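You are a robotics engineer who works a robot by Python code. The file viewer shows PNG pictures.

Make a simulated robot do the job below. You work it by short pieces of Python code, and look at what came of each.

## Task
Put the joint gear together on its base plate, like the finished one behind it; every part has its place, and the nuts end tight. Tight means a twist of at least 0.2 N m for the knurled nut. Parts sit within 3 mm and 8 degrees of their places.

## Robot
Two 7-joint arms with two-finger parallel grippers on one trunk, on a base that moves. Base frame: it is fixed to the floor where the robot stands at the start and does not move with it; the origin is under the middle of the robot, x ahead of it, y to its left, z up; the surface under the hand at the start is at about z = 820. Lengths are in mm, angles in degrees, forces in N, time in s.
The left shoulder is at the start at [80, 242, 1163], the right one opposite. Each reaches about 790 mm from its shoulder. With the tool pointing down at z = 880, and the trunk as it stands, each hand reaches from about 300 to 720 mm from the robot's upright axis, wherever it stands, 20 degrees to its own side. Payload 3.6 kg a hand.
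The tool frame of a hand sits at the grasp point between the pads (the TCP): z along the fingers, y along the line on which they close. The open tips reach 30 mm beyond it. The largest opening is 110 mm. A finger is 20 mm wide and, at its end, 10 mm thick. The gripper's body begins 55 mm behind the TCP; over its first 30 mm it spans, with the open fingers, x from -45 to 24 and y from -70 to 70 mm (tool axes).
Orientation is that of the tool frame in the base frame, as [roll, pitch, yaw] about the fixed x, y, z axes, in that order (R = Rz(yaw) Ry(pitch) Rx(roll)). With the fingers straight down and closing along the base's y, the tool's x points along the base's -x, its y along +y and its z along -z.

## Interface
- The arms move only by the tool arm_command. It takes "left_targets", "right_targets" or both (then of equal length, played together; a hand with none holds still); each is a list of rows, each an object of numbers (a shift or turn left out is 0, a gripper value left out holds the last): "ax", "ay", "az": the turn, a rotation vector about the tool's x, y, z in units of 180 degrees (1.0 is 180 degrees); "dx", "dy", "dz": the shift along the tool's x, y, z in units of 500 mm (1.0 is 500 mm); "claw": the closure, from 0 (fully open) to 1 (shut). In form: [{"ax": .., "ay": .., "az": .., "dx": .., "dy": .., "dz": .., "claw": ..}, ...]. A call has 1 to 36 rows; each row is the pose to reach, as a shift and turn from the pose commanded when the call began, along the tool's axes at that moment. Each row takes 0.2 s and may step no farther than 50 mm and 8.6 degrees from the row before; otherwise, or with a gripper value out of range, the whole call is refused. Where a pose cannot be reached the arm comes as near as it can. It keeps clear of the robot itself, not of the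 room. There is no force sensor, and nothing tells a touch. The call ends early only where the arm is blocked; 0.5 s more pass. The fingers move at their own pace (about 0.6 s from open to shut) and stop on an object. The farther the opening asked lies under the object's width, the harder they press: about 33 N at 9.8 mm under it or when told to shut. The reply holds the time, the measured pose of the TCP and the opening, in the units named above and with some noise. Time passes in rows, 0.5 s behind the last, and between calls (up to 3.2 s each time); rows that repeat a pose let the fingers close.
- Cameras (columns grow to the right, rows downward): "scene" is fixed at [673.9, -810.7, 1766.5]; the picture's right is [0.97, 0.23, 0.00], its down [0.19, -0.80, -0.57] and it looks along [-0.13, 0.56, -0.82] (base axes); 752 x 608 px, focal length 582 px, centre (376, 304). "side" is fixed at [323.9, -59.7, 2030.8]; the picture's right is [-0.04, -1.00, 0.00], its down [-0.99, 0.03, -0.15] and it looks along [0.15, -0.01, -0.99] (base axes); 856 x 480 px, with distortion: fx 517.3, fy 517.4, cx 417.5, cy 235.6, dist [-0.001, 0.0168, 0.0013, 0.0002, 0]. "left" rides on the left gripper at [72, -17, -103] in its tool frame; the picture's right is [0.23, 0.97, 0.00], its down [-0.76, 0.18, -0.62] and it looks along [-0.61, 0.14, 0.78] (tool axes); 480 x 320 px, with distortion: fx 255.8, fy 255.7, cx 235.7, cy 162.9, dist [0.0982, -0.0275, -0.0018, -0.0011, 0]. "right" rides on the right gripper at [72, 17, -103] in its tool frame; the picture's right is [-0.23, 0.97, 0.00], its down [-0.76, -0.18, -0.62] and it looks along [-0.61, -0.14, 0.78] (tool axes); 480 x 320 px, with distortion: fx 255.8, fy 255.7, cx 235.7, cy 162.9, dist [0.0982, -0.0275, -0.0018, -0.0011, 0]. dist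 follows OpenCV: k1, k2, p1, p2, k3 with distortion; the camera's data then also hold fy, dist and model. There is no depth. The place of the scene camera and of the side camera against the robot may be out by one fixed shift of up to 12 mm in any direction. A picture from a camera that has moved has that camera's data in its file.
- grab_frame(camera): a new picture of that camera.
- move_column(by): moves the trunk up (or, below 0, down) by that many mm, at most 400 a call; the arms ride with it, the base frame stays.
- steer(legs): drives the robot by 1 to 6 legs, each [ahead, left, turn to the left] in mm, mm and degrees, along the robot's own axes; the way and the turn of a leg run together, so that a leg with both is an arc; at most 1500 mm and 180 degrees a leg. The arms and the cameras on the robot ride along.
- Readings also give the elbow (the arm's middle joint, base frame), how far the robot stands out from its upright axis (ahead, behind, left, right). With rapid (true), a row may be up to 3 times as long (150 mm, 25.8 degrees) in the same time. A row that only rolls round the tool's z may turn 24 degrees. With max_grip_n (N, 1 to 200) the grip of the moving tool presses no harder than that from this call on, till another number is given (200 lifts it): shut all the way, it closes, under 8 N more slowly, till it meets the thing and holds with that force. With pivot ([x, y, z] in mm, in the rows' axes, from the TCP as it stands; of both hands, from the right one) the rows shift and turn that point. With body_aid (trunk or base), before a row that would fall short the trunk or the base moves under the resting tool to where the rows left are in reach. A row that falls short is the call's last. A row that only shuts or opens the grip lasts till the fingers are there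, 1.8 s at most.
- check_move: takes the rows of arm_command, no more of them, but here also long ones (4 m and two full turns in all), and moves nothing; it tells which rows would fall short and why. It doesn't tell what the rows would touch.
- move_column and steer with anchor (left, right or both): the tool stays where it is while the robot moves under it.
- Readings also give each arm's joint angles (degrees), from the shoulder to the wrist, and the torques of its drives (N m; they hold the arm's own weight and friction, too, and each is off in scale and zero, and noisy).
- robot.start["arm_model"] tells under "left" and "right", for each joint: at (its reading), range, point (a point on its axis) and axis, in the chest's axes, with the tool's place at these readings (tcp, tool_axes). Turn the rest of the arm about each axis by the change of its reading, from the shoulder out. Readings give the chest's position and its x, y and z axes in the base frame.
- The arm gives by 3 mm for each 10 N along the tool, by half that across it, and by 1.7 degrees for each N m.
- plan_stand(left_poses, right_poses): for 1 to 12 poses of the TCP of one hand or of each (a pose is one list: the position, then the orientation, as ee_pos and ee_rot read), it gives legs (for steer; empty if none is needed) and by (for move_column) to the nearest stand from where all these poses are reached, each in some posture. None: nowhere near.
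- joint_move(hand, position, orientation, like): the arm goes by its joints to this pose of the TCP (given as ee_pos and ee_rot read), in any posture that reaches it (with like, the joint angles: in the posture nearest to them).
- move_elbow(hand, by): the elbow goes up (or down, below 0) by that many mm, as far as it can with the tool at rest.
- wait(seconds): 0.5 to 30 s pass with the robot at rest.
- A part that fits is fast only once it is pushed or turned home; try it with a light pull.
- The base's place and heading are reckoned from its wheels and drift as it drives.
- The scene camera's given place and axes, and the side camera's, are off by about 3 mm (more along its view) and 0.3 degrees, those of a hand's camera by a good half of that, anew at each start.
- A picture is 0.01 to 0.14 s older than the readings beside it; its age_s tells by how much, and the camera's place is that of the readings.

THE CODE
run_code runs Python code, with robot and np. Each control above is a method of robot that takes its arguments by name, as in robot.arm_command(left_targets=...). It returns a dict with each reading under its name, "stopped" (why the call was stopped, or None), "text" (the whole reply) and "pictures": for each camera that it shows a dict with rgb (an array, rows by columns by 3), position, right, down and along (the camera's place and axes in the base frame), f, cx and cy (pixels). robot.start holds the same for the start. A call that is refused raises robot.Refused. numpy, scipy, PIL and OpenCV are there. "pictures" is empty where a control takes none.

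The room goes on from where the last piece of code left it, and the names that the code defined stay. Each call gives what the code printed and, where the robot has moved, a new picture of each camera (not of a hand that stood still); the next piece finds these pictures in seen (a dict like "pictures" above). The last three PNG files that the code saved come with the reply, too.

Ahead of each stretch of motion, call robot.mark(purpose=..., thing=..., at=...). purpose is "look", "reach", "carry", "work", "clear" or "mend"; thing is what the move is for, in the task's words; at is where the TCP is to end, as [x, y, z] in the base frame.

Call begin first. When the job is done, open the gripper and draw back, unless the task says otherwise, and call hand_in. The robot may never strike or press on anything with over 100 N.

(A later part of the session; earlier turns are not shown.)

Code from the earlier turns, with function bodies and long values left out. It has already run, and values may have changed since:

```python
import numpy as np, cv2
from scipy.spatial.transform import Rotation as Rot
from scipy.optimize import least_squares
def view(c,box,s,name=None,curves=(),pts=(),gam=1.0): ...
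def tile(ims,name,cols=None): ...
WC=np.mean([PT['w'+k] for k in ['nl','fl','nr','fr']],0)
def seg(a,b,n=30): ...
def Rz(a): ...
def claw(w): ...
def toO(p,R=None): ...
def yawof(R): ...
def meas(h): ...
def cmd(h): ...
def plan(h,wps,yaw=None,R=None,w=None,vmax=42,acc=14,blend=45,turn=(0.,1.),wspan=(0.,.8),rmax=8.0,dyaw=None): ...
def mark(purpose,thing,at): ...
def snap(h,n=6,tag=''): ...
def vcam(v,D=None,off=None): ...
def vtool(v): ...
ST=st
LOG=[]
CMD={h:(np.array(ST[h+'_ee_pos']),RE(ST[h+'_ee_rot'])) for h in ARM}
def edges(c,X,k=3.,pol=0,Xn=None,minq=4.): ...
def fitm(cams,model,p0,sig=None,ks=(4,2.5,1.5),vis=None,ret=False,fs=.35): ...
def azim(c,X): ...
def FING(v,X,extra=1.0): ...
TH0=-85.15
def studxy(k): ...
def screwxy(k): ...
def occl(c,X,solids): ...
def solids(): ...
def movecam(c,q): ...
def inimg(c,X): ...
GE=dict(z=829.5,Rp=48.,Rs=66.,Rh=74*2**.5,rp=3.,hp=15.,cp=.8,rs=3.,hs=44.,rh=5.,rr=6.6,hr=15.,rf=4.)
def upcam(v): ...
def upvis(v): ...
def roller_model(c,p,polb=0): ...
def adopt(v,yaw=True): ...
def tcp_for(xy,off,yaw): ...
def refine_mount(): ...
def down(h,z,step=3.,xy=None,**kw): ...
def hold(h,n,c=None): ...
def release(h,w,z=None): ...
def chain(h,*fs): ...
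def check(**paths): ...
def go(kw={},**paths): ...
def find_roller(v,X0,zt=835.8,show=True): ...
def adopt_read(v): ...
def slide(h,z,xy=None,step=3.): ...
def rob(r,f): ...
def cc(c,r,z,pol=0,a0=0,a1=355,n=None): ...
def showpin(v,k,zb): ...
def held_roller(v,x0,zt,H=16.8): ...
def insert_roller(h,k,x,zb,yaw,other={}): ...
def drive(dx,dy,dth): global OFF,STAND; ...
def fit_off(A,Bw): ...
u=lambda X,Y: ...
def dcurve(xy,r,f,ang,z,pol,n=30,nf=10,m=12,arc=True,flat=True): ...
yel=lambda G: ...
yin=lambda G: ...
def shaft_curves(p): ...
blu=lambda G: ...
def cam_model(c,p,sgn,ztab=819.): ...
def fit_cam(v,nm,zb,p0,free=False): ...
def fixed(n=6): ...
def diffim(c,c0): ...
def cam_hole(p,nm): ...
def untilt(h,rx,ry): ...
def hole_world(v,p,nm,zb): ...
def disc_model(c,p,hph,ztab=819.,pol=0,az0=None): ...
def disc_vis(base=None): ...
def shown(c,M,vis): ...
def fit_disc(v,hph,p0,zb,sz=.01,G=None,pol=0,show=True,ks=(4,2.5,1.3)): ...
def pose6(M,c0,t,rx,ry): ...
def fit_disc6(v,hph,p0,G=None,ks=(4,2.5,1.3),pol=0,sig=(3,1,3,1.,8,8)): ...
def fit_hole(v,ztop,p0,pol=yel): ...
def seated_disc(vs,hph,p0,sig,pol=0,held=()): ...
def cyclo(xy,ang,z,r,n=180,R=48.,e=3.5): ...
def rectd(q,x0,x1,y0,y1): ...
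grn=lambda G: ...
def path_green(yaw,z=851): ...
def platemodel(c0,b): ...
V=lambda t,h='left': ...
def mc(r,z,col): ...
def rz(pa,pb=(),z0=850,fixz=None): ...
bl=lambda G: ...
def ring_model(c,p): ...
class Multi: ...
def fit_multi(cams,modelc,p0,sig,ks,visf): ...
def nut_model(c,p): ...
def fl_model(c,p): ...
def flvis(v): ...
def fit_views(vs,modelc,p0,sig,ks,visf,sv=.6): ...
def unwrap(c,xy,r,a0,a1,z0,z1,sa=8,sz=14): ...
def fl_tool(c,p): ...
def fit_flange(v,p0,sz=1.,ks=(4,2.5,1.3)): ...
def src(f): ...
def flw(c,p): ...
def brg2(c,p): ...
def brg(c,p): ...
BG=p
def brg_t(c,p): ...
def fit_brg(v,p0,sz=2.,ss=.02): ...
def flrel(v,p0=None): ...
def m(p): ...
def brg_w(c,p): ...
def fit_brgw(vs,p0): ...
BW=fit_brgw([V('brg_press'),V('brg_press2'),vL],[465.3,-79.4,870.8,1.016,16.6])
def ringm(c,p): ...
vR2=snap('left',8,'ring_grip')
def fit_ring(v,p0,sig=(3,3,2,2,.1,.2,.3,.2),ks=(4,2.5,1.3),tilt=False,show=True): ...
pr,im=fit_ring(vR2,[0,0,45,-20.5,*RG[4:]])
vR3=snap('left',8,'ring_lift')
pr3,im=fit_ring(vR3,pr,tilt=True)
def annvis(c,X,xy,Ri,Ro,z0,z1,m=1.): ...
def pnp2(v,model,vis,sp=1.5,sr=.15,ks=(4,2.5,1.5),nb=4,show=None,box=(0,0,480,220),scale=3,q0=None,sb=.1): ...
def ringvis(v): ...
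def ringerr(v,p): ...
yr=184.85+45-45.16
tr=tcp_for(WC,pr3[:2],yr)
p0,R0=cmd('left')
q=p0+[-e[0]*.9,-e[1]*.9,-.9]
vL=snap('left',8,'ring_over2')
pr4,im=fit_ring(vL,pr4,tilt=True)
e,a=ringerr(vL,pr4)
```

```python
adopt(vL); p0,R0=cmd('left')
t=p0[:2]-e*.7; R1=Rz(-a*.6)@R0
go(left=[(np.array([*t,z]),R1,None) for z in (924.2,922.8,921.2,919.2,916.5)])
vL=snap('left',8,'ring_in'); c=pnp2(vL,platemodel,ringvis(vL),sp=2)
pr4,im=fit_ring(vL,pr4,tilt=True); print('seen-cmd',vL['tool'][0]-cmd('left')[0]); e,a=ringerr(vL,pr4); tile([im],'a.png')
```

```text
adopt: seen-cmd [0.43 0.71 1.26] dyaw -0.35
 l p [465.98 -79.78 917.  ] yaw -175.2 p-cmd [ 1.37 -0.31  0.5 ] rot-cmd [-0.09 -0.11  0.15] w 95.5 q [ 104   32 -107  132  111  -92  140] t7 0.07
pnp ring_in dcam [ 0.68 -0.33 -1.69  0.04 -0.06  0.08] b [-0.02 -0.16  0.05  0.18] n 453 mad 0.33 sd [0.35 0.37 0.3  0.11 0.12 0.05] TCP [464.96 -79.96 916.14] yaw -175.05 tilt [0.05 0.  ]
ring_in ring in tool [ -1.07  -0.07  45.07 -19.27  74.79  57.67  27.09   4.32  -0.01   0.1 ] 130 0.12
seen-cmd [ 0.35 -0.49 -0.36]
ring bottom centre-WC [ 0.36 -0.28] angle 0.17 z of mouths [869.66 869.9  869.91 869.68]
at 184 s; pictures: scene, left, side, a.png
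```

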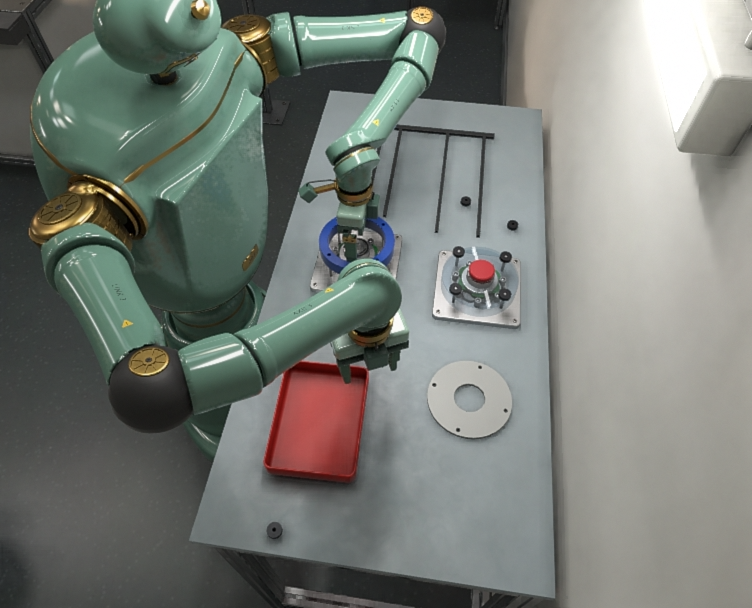

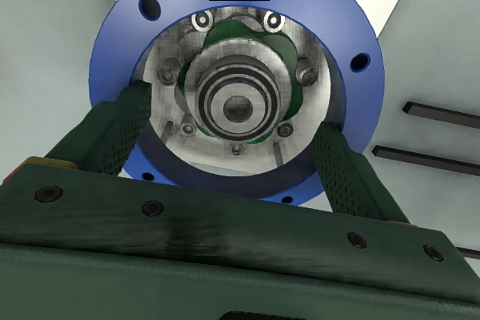

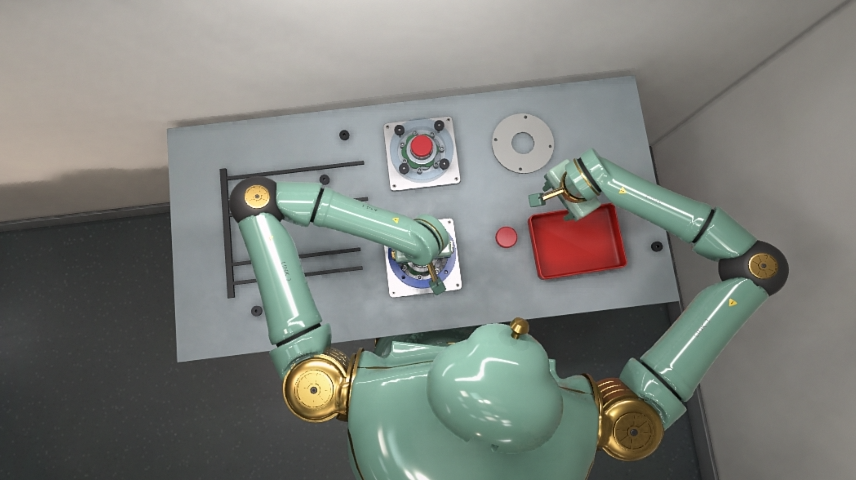

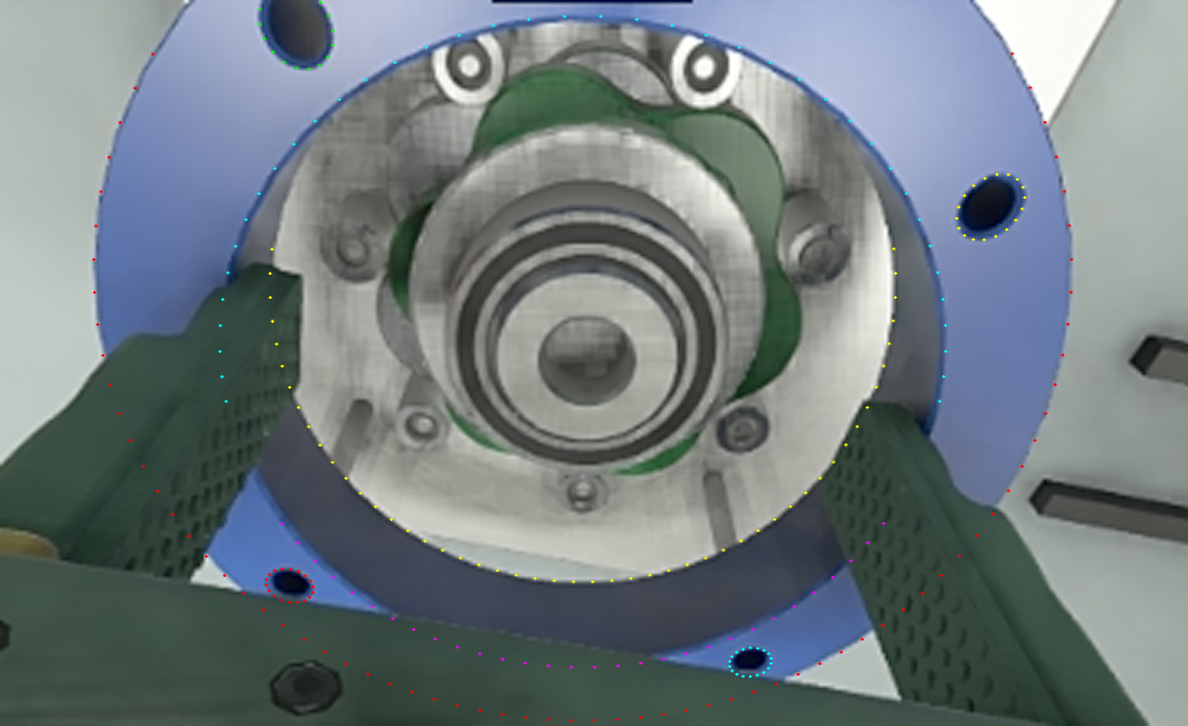

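```python
adopt(vL); p0,R0=cmd('left')
t=p0[:2]-e*.6; R1=Rz(-a*.5)@R0
go(left=[(np.array([*t,z]),R1,None) for z in (913,908.5,903.5,898.5,893.5,888.5,884,880.5,878.3,877.2)])
vL=snap('left',8,'ring_down'); c=pnp2(vL,platemodel,ringvis(vL),sp=2)
pr4,im=fit_ring(vL,pr4,tilt=True); print('seen-cmd',vL['tool'][0]-cmd('left')[0]); e,a=ringerr(vL,pr4); tile([im],'a.png')
```

```text
adopt: seen-cmd [ 0.35 -0.49 -0.36] dyaw 0.32
 l p [464.69 -80.59 880.7 ] yaw -175.3 p-cmd [-0.06 -0.79  3.5 ] rot-cmd [-0.19 -0.12 -0.18] w 95.5 q [  98   32 -108  130  103  -91  140] t7 0.03
pnp ring_down dcam [ 0.99 -0.65 -1.42  0.08 -0.07  0.13] b [0.03 0.03 0.14 0.07] n 374 mad 0.36 sd [0.17 0.25 0.15 0.1  0.08 0.04] TCP [465.29 -79.78 878.63] yaw -175.14 tilt [ 0.09 -0.1 ]
ring_down ring in tool [ -1.07  -0.07  45.05 -19.37  74.78  57.67  27.15   4.34  -0.05   0.16] 127 0.13
seen-cmd [0.54 0.01 1.43]
ring bottom centre-WC [ 0.75 -0.17] angle 0.06 z of mouths [831.97 832.37 832.27 831.87]
at 189 s; pictures: scene, left, side, a.png
```

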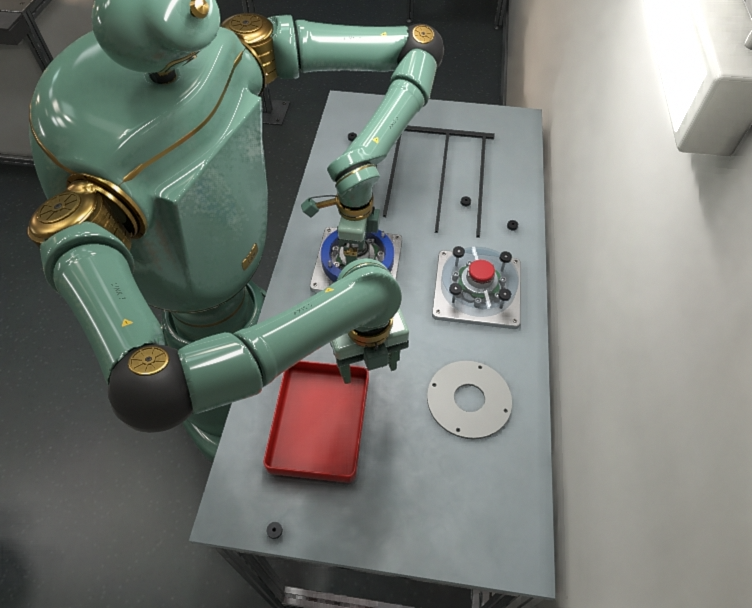

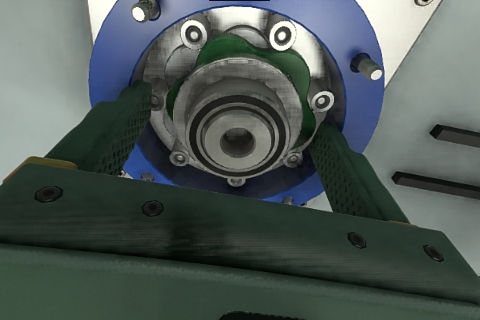

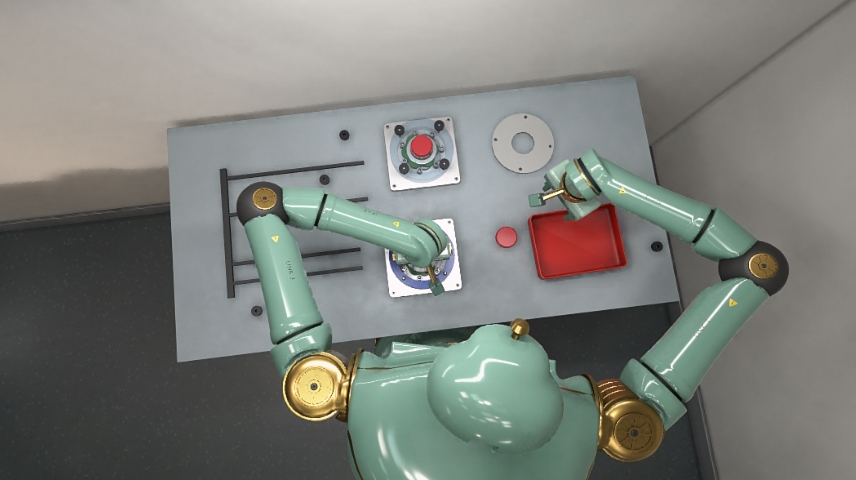

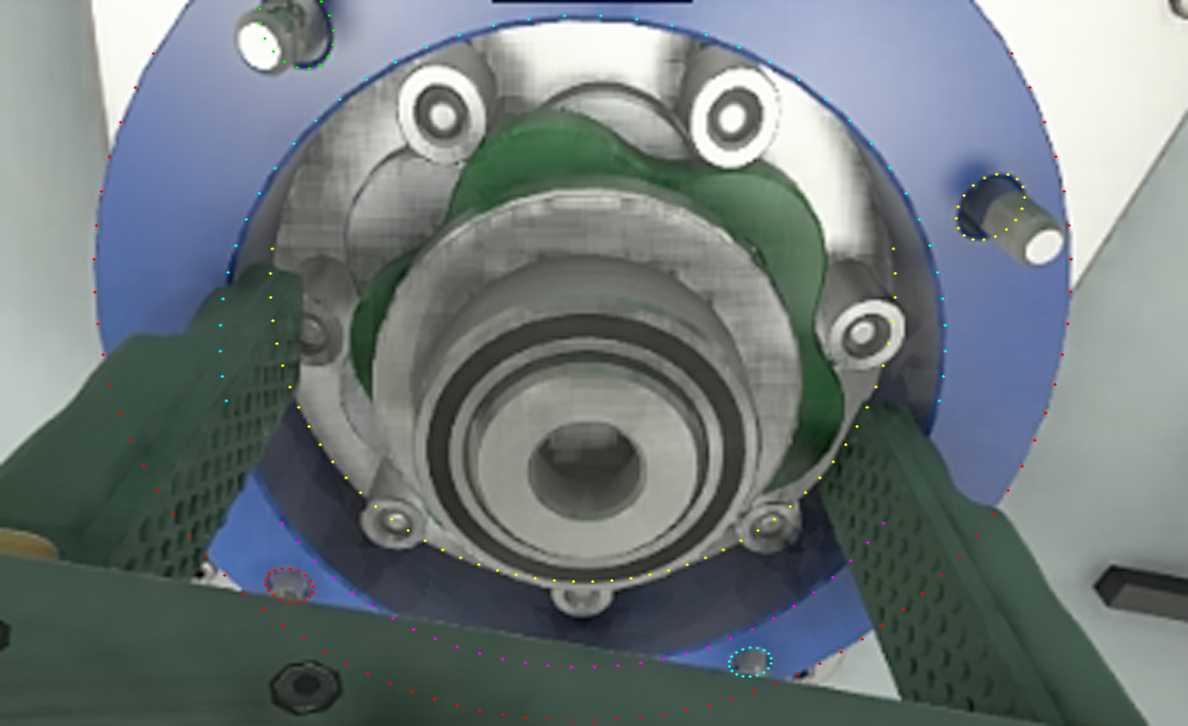

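```python
p0,R0=cmd('left')
a_=p0+[-.3,0,-1.3]
mark('clear','blue ring',[a_[0],a_[1],925])
ps=chain('left',lambda:[(a_,R0,None)]*2,lambda:[(a_,R0,claw(84))]*2,lambda:plan('left',[[a_[0],a_[1],925]],vmax=22,acc=9))
go(left=ps)
vL=snap('left',8,'ring_done')
def rvis(v): return lambda c,X,c0,Xr:occl(c,X,solids())&annvis(c,X,WC[:2],57.3,75,830,857,.8)
c=pnp2(vL,platemodel,rvis(vL),sp=2,show='a.png')
def ringw(c,p): return ringm(c,p)[:2]+ringm(c,p)[3:4]
p,i=fitm([c],lambda p:ringw(c,p),[*WC[:2],TH0+45,857,74.8,57.67,27,4.3],[2,2,1,2,.05,.05,.3,.2],(4,2.5,1.3),vis=lambda c,X,j:inimg(c,X)&FING(vL,X,1.5),ret=True); print(p,p[:2]-WC[:2],i['n'],i['mad']); RW=p
```

```text
l p [465.47 -77.68 927.5 ] yaw -175.3 p-cmd [1.03 2.11 2.5 ] rot-cmd [ 0.09  0.11 -0.18] w 83.7 q [ 105   32 -106  132  113  -92  140] t7 -0.05
pnp ring_done dcam [ 0.63 -0.54  0.16 -0.   -0.1   0.08] b [ 0.03 -0.11  0.13 -0.07] n 556 mad 0.29 sd [0.32 0.33 0.23 0.1  0.1  0.04] TCP [464.54 -79.09 926.3 ] yaw -175.10 tilt [-0.06  0.08]
a.png origin 0 0 scale 3
[466.1  -78.98 -40.15 856.39  74.8   57.66  27.     4.3 ] [0.36 0.52] 107 0.1345631140995695
at 191 s; pictures: scene, left, side, a.png
```

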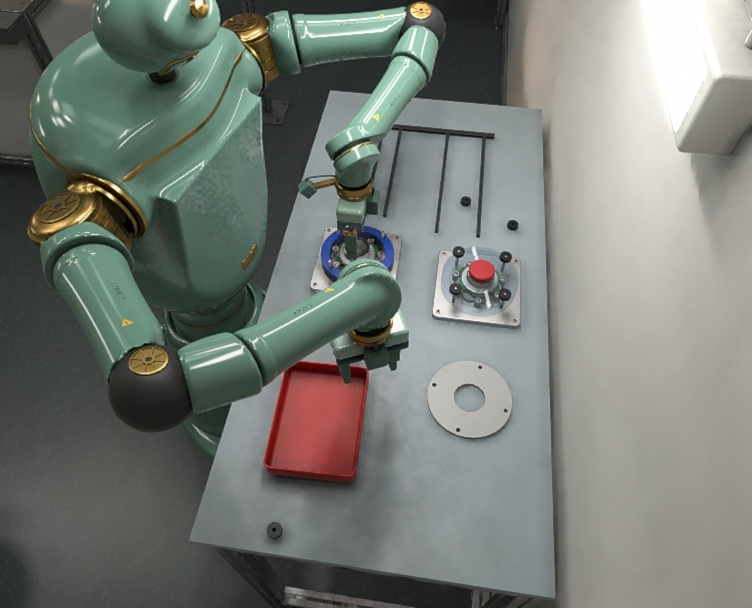

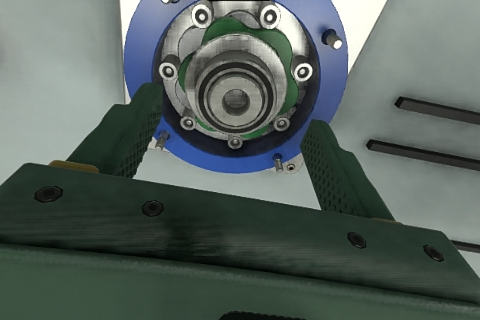

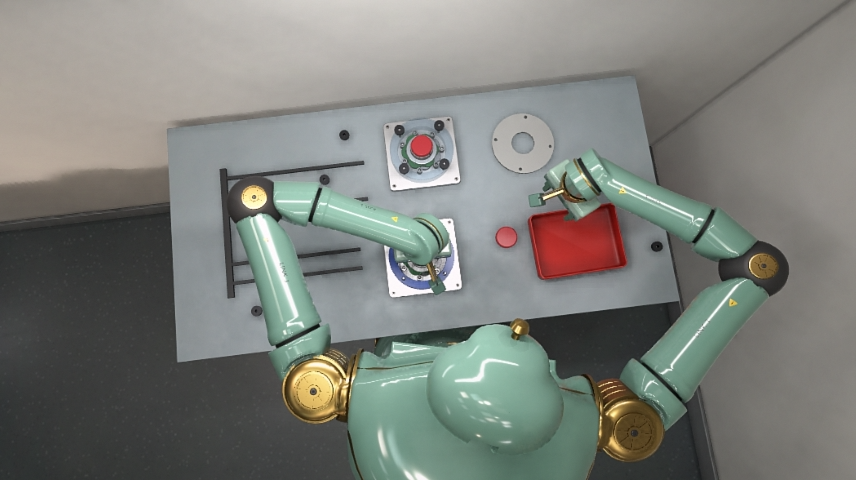

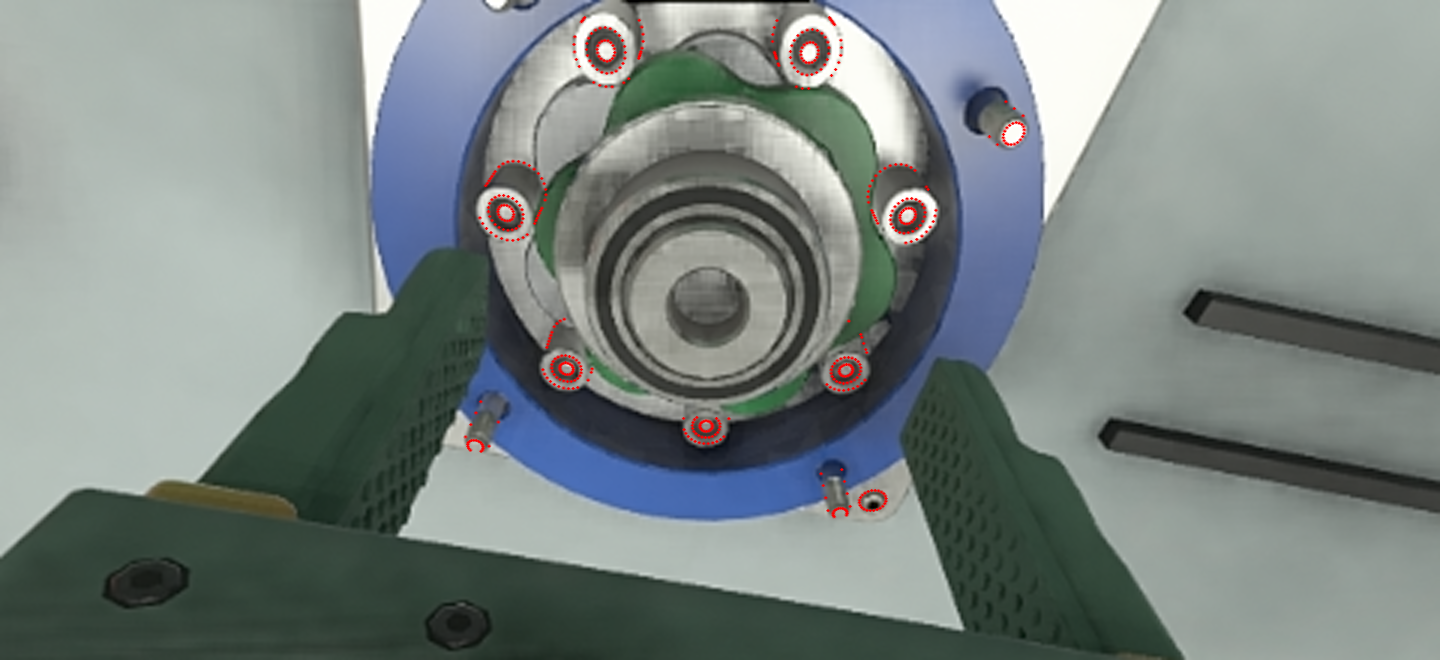

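```python
def covm(c,p):
    x,y,th,zt,Ro,Ri,h,rh=p[:8]; az=azim(c,[x,y]); xy=np.array([x,y]); zb=zt-h
    d=np.hypot(*(c.p[:2]-xy)); M=[]
    bo=np.degrees(np.arccos(min(Ro/d,1))); bi=np.degrees(np.arccos(min(Ri/d,1)))
    M.append(cc(xy,Ro,zt,-1,az+bo+10,az+350-bo,70)); M.append(cc(xy,Ri,zt,1,0,352,46))
    M.append(cc(xy,Ri,zb,-1,az+125,az+235,20))
    for k in range(4): a=np.radians(th+90*k); M.append(cc(xy+66*np.array([np.cos(a),np.sin(a)]),rh,zt,1,0,340,18))
    return M
vv=V('R_after_drive','right'); c=vcam(vv)
p,i=fitm([c],lambda p:covm(c,p),[735.9,-334.1,-9.2,822.8,75,27,3.8,3.5],[3,3,1,1,.3,2,1,.5],(4,2.5,1.3),vis=lambda c,X,j:inimg(c,X)&FING(vv,X,1.5),ret=True); print(p,i['n'],i['mad']); CV=p
view(c,(330,0,480,160),6,'a.png',[m_[0] for m_ in covm(c,p)])
uE_=np.array([np.cos(np.radians(TH0)),np.sin(np.radians(TH0)),0]); vE_=np.array([-uE_[1],uE_[0],0])
def plate_edges(c0,a,zt,zb=819.,L=72,n=30):
    M=[]
    for e,t in ((uE_,vE_),(vE_,-uE_),(-uE_,-vE_),(-vE_,uE_)):
        o=np.array([*WC[:2],0])+e*a
        if (c0.p-o)@e<-5: X=seg(o-t*L+[0,0,zt],o+t*L+[0,0,zt],n); M.append((X,X+e*.1,0))
    return M
for tag in ('fl_done','brg_done','L_after_drive','ring_done','brg_over2'):
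    v=V(tag); c=v['cam']; ok=lambda c,X,j:inimg(c,X)&FING(v,X,2)&occl(c,X,solids())&(annvis(c,X,WC[:2],0,75,830,857) if tag=='ring_done' else True)
    p,i=fitm([c],lambda p:plate_edges(c,p[0],p[1]),[84,829.5],[2,.5],(4,2.5,1.3),vis=ok,ret=True); print(tag,p,i['n'],round(i['mad'],2))
v=V('brg_done'); view(v['cam'],(90,0,380,180),4,'b.png',[m_[0] for m_ in plate_edges(v['cam'],*p)])
```

```text
[ 735.45 -334.71   -9.36  823.35   75.18   27.4     5.37    3.5 ] 127 0.10582666584555135
a.png origin 330 0 scale 6
fl_done [ 83.3  829.88] 59 0.11
brg_done [ 83.53 829.26] 54 0.11
L_after_drive [ 83.48 829.77] 53 0.24
ring_done [ 83.26 829.62] 15 0.13
brg_over2 [ 83.45 829.44] 56 0.09
b.png origin 90 0 scale 4
at 191 s; pictures: a.png, b.png
```

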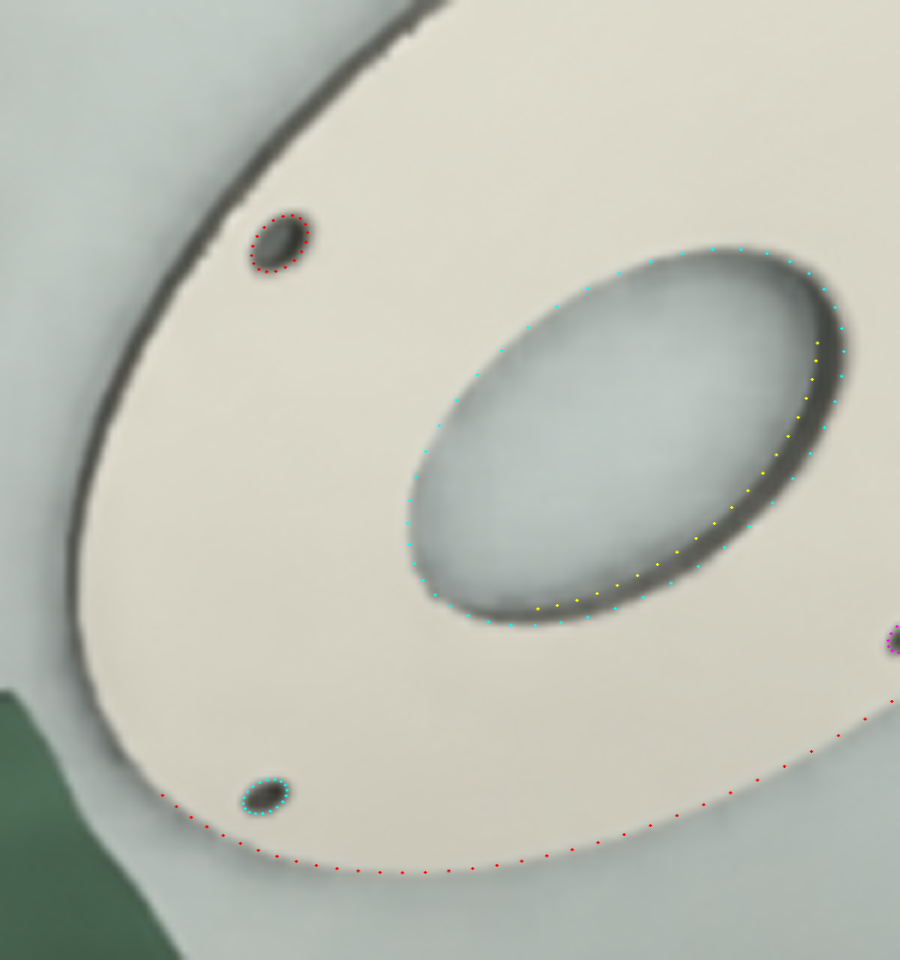

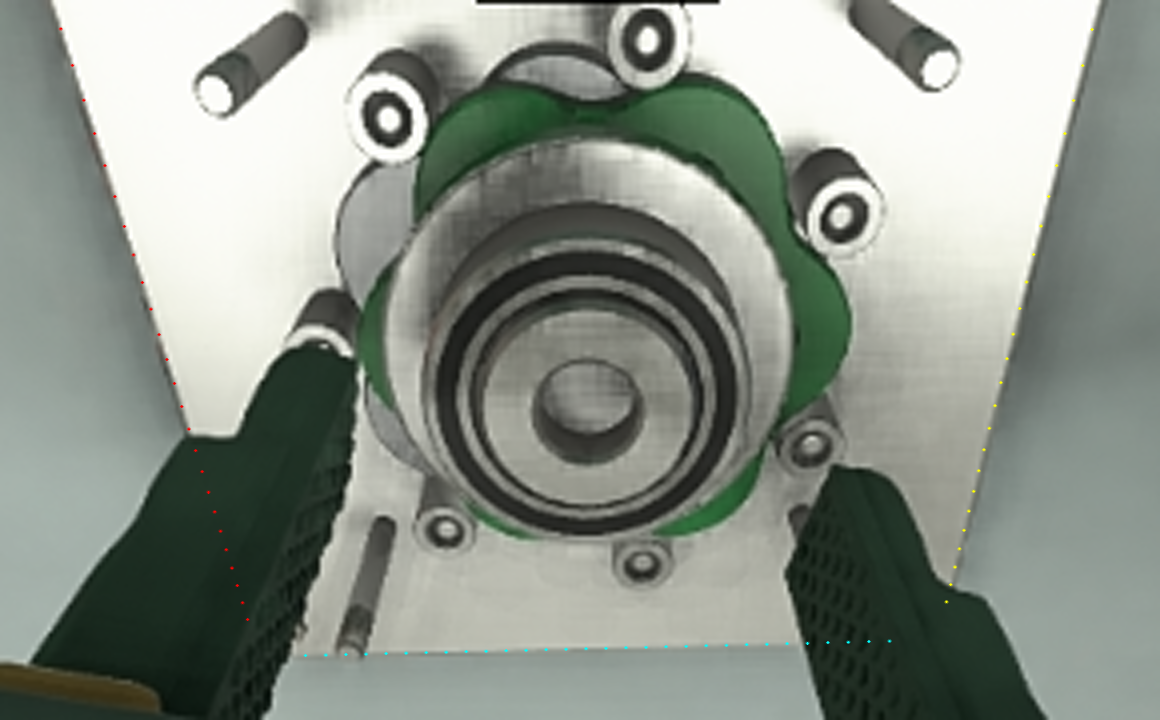

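```python
adopt(vL)
def dirv(a): return np.array([np.cos(np.radians(a)),np.sin(np.radians(a))])
dc=CV[2]+225; gp=CV[:2]+50.25*dirv(dc); NB=np.array([659.3,146.2])
mark('reach','cover',[*gp,849.5])
pr_=plan('right',[[gp[0]-20,gp[1]-3,925],[*gp,882]],yaw=dc-90,w=66,turn=(0,.8),vmax=30)
pl_=plan('left',[[NB[0]-20,NB[1]-24,928],[*NB,882]],yaw=195,w=42,turn=(0,.8))
go(left=pl_,right=pr_)
vC1=snap('right',8,'cov_hover'); vN1=snap('left',8,'nutB_hover'); c=vcam(vC1)
p,i=fitm([c],lambda p:covm(c,p),CV,[3,3,1,2,.1,.5,1,.5],(5,3,1.5),vis=lambda c,X,j:inimg(c,X)&FING(vC1,X,1.5),ret=True); print(p,i['n'],i['mad']); CV1=p
view(c,(150,0,480,220),4,'a.png',[m_[0] for m_ in covm(c,p)])
print(vtool(vC1)[0],meas('right')[0],cmd('right')[0])
```

```text
adopt: seen-cmd [0.1  0.71 1.3 ] dyaw 0.04
 l p [662.09 145.57 885.5 ] yaw -165.6 p-cmd [ 2.79 -0.63  3.5 ] rot-cmd [-0.24  0.14 -0.62] w 41.4 q [  97   60 -102   96  114  -90   86] t7 0.12
 r p [ 695.77 -364.67  884.7 ] yaw 125.5 p-cmd [ 1.15 -0.67  2.7 ] rot-cmd [ 0.16  0.12 -0.17] w 66.7 q [  99   18 -109   62 -106   87 -117] t7 -0.13
[ 733.92 -334.12   -9.36  823.87   75.15   27.45    5.57    3.67] 142 0.20101348753070147
a.png origin 150 0 scale 4
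[ 693.98 -363.93  882.99] [ 695.77 -364.67  884.7 ] [ 694.61 -364.    882.  ]
at 194 s; pictures: scene, right, left, side, a.png
```

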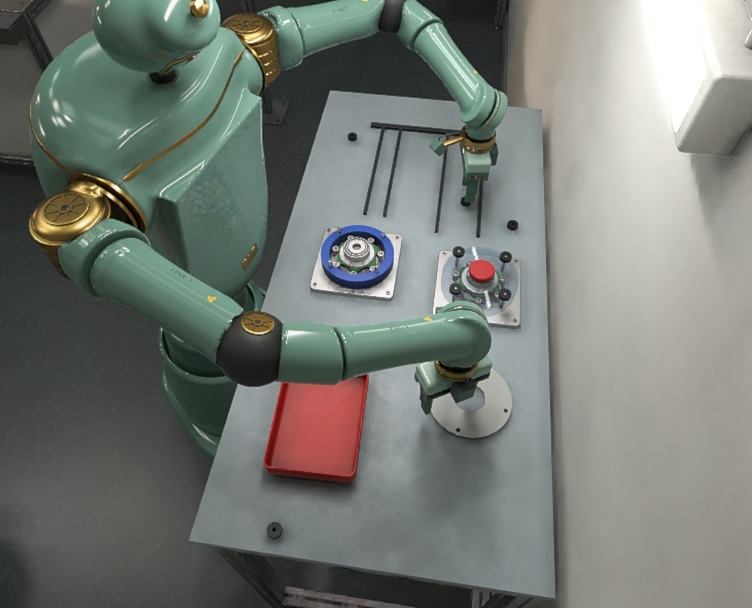

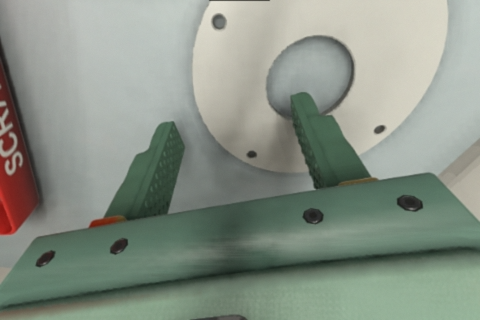

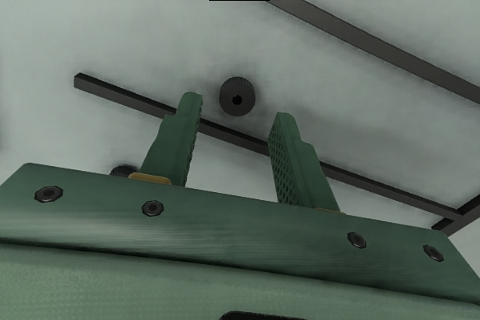

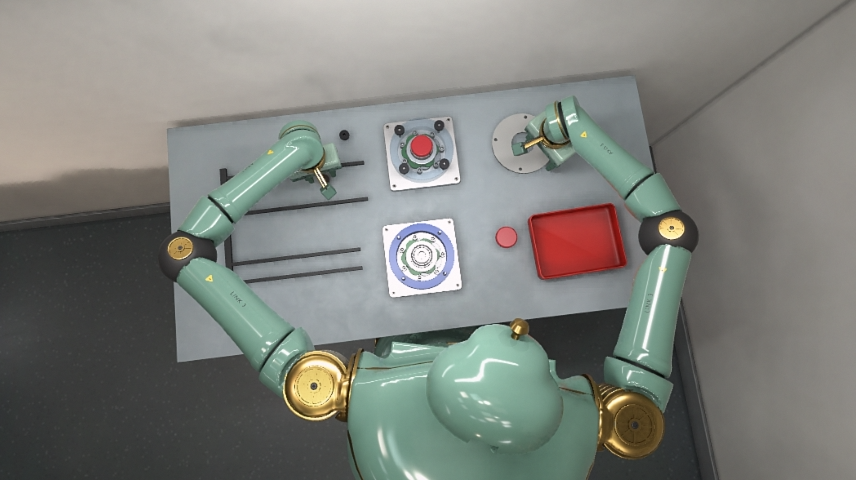

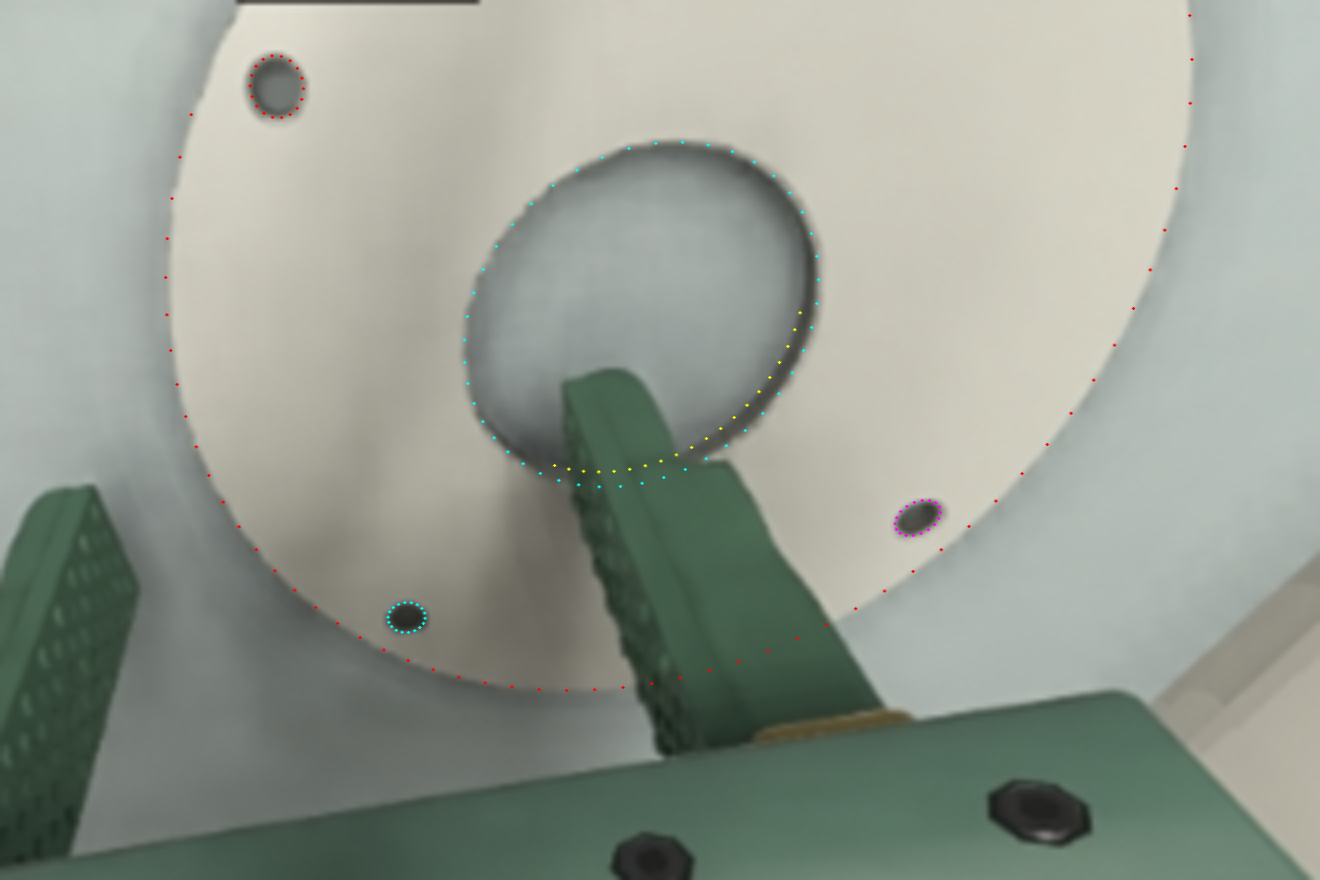

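```python
pt,Rt=vtool(vC1); CMD['right']=toO(pt,cmd('right')[1])
dc=CV1[2]+225; gp=CV1[:2]+50.3*dirv(dc)
ps=chain('right',lambda:plan('right',[[*gp,865],[*gp,CV1[3]+25.6]],yaw=dc-90,w=58,wspan=(0,.6),vmax=13,acc=5,blend=6),lambda:hold('right',1))
go(right=ps)
vC2=snap('right',8,'cov_low')
def fit_cov(v,p0,sig=(3,3,2,2,.05,.2,.3,.2),ks=(4,2.5,1.3),tilt=False):
    cu=upcam(v); bv=upvis(v)
    def M(p):
        out=covm(cu,p[:8])
        if not tilt: return out
        Q=Rot.from_rotvec(np.radians([p[8],p[9],0])).as_matrix(); o=np.array([p[0],p[1],p[3]])
        return [((X-o)@Q.T+o,(Xn-o)@Q.T+o,pol) for X,Xn,pol in out]
    p0=(list(p0)+[0,0])[:10] if tilt else list(p0[:8]); sig=list(sig)+([2,2] if tilt else [])
    p,i=fitm([cu],M,p0,sig,ks,vis=lambda c,X,j:inimg(c,X)&bv(c,X,j,1.5),ret=True)
    print(v['tag'],'cover in tool',p,i['n'],round(i['mad'],2)); return p,view(cu,(100,0,480,220),3.5,None,[m[0] for m in M(p)],gam=.9)
pc,im=fit_cov(vC2,[0,-50.3,45,-25.6,*CV1[4:]]); tile([im],'a.png'); print(ST['right_joint torques'],LOG[-2]['right_joint torques'])
```

```text
r p [ 692.16 -363.99  849.4 ] yaw 125.5 p-cmd [-0.88 -0.56 -0.07] rot-cmd [ 0.16  0.12 -0.17] w 57.8 q [  96   17 -109   60 -107   84 -116] t7 -0.05
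cov_low cover in tool [ -0.86 -51.84  45.07 -25.55  75.14  27.4    5.48   3.64] 116 0.26
[18.88, -0.26, 4.57, -0.28, 0.05, 0.17, -0.05] [19.71, -0.43, 5.3, -1.06, 0.04, -0.04, -0.13]
at 195 s; pictures: scene, right, side, a.png
```

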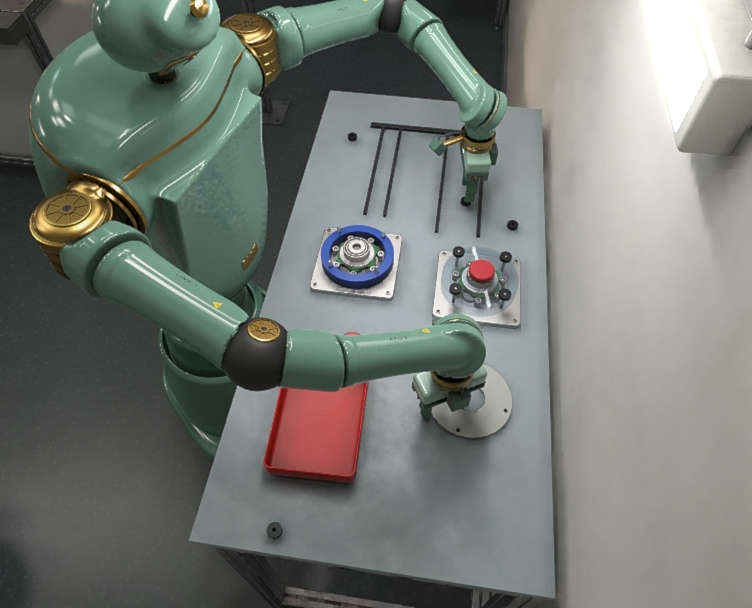

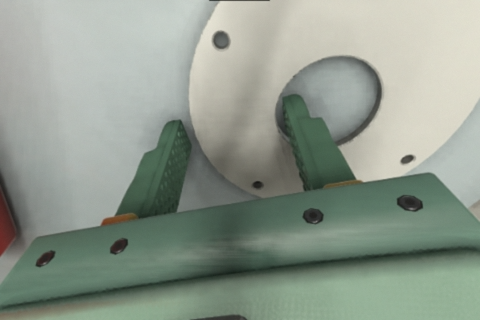

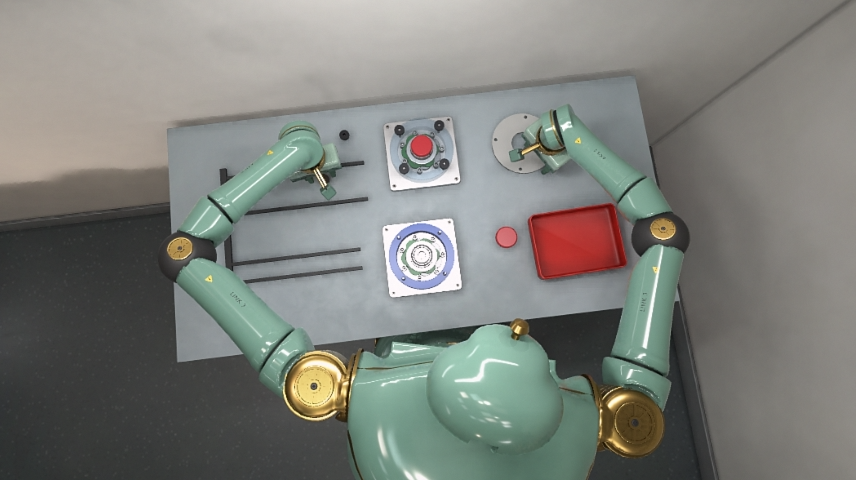

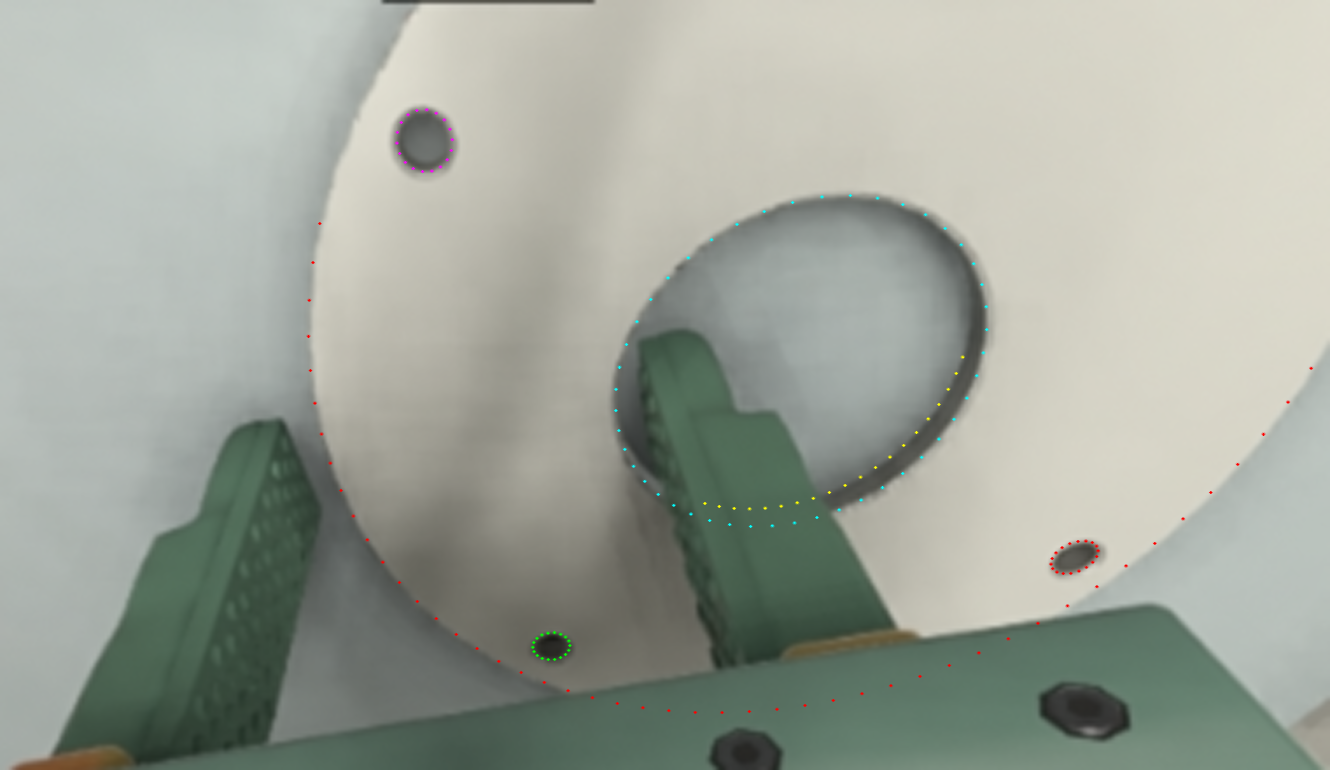

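```python
p0,R0=cmd('right'); q=p0+Rz(yawof(R0))@[-.7,-1.2,0]
ps=chain('right',lambda:[(q,R0,claw(53))],lambda:hold('right',1,claw(34)),lambda:hold('right',1))
go(right=ps)
vC3=snap('right',8,'cov_grip'); pc3,im=fit_cov(vC3,[0,-50.3,45,-25.6,*CV1[4:]],tilt=True)
tcov=np.array([*(WC[:2]+50.3*dirv(274.85)),903])
mark('carry','cover',tcov)
go(right=plan('right',[q+[0,0,15]],vmax=8,acc=4))
vC4=snap('right',8,'cov_lift'); pc4,im=fit_cov(vC4,pc3,tilt=True); tile([im],'a.png')
```

```text
r p [ 693.57 -365.98  849.8 ] yaw 125.5 p-cmd [-0.85 -2.68  0.33] rot-cmd [ 0.16  0.12 -0.17] w 48.8 q [  96   17 -109   59 -106   84 -116] t7 -0.12
cov_grip cover in tool [ -0.69 -50.22  45.42 -25.95  75.14  27.41   5.56   3.74  -0.13   0.9 ] 101 0.16
 r p [ 693.77 -364.78  864.1 ] yaw 125.4 p-cmd [-0.66 -1.48 -0.37] rot-cmd [ 0.05  0.28 -0.26] w 48.8 q [  97   17 -110   60 -106   85 -117] t7 -0.11
cov_lift cover in tool [ -0.79 -50.21  45.43 -25.94  75.13  27.41   5.56   3.64  -0.16   0.91] 94 0.16
at 197 s; pictures: scene, right, side, a.png
```

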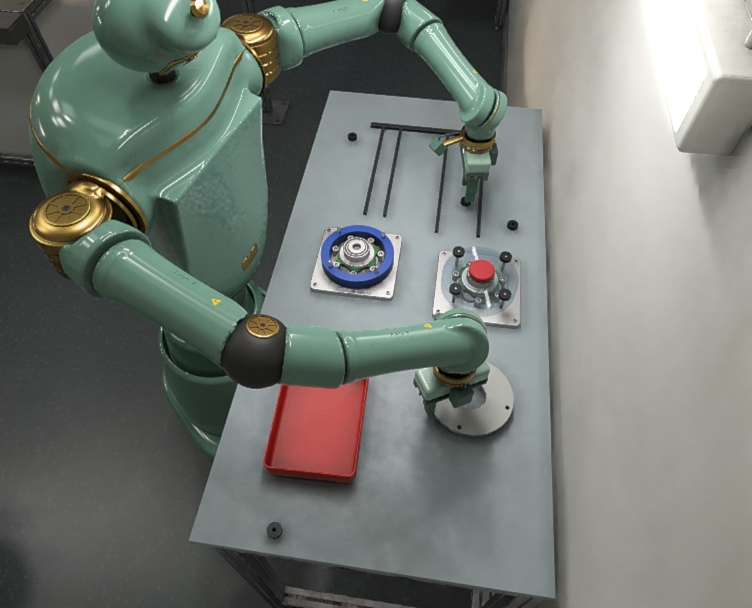

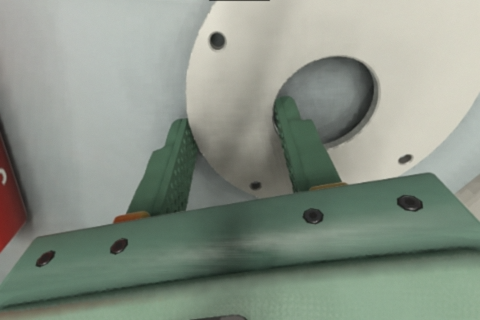

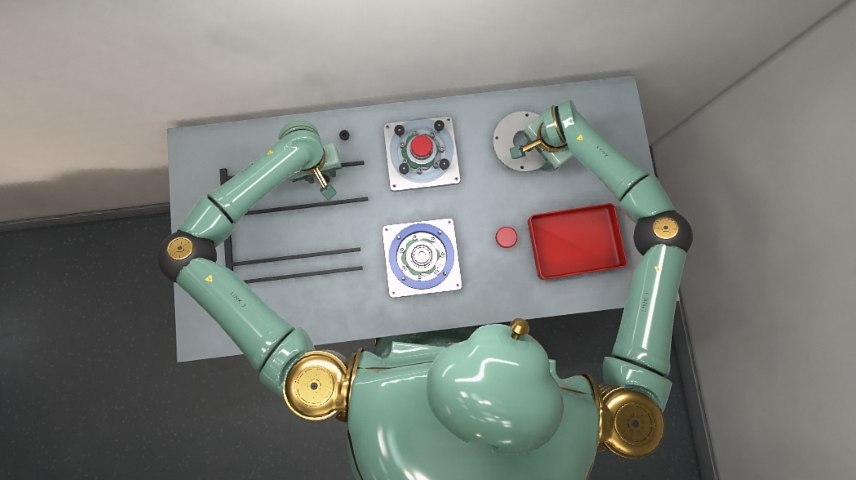

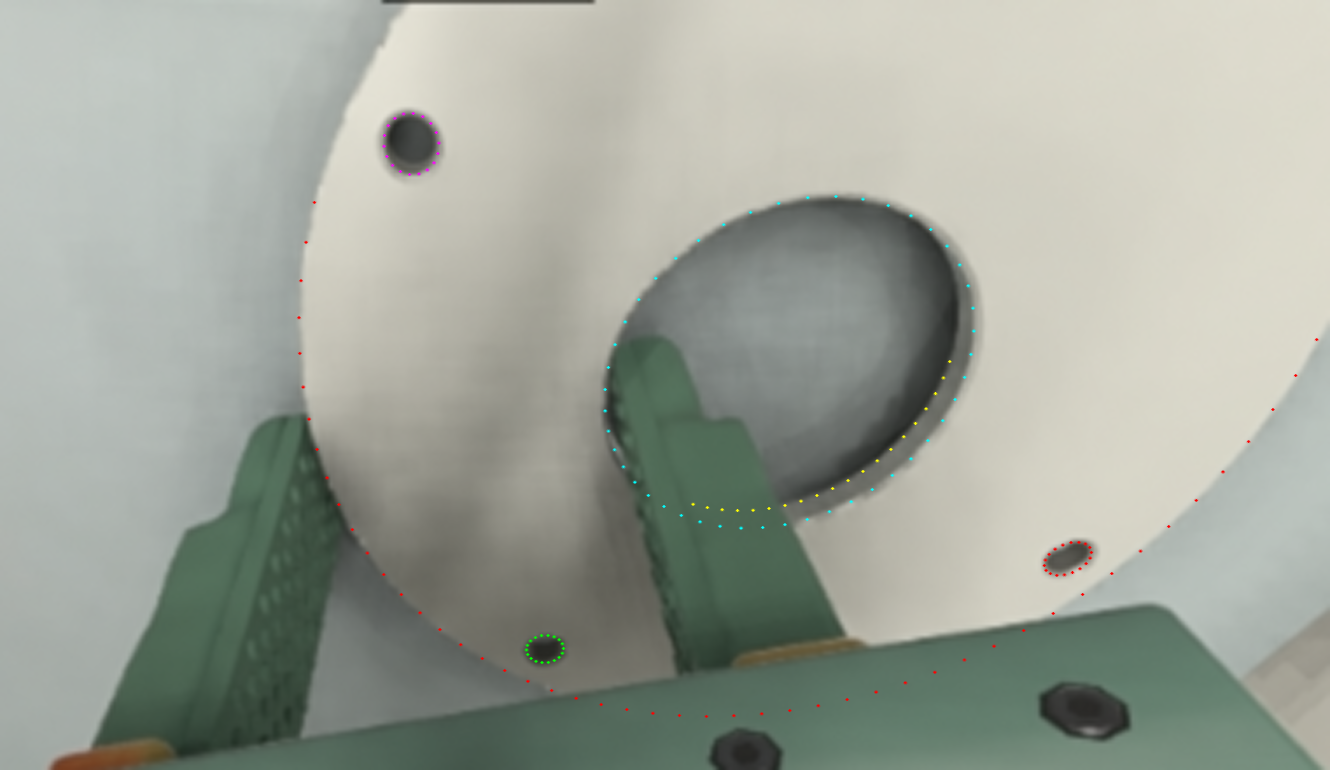

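```python
pcn,_=fit_cov(vC4,pc4[:8])
yc=-40.15-pcn[2]+270; CT=WC[:2]+[-.3,.05]; tc=tcp_for(CT,pcn[:2],yc); p0,R0=cmd('right')
go(right=plan('right',[[p0[0]-12,p0[1]+12,925],[tc[0]+30,tc[1]-32,932],[*tc,926],[*tc,914]],yaw=yc,vmax=32,acc=9,turn=(.1,.85),blend=40))
vC5=snap('right',8,'cov_over'); pc5,im=fit_cov(vC5,pcn); c=vcam(vC5)
def gearm(c0,b=np.zeros(4)):
    M=plate_edges(c0,83.42+b[0],829.6)
    for k in range(4): M+=[cc(screwxy(k),GE['rh']+b[1],830,1,0,345,24)]
    xy=BW[:2]; M+=[cc(xy,BG[3]*BW[3]+b[2],BW[2],-1,0,355,60),cc(xy,BG[4]*BW[3]-b[2],BW[2],1,0,355,60)]
    for k in range(4): M+=[cc(studxy(k),GE['rs']-GE['cp']+b[3],875.7,-1,0,345,20)]
    return M
view(c,(0,0,480,230),3,'a.png',[m_[0] for m_ in gearm(c)],gam=.8)
```

```text
cov_lift cover in tool [ -0.54 -50.25  45.39 -25.37  75.13  27.36   5.56   3.58] 103 0.24
 r p [ 469.53 -130.27  914.3 ] yaw -175.8 p-cmd [ 0.71 -0.67  0.3 ] rot-cmd [-0.21  0.18 -0.28] w 48.8 q [ 107    1 -107  106 -112   85 -113] t7 -0.11
cov_over cover in tool [ -0.64 -50.3   45.42 -25.44  75.13  27.2    5.5    3.48] 92 0.22
a.png origin 0 0 scale 3
at 201 s; pictures: scene, right, side, a.png
```

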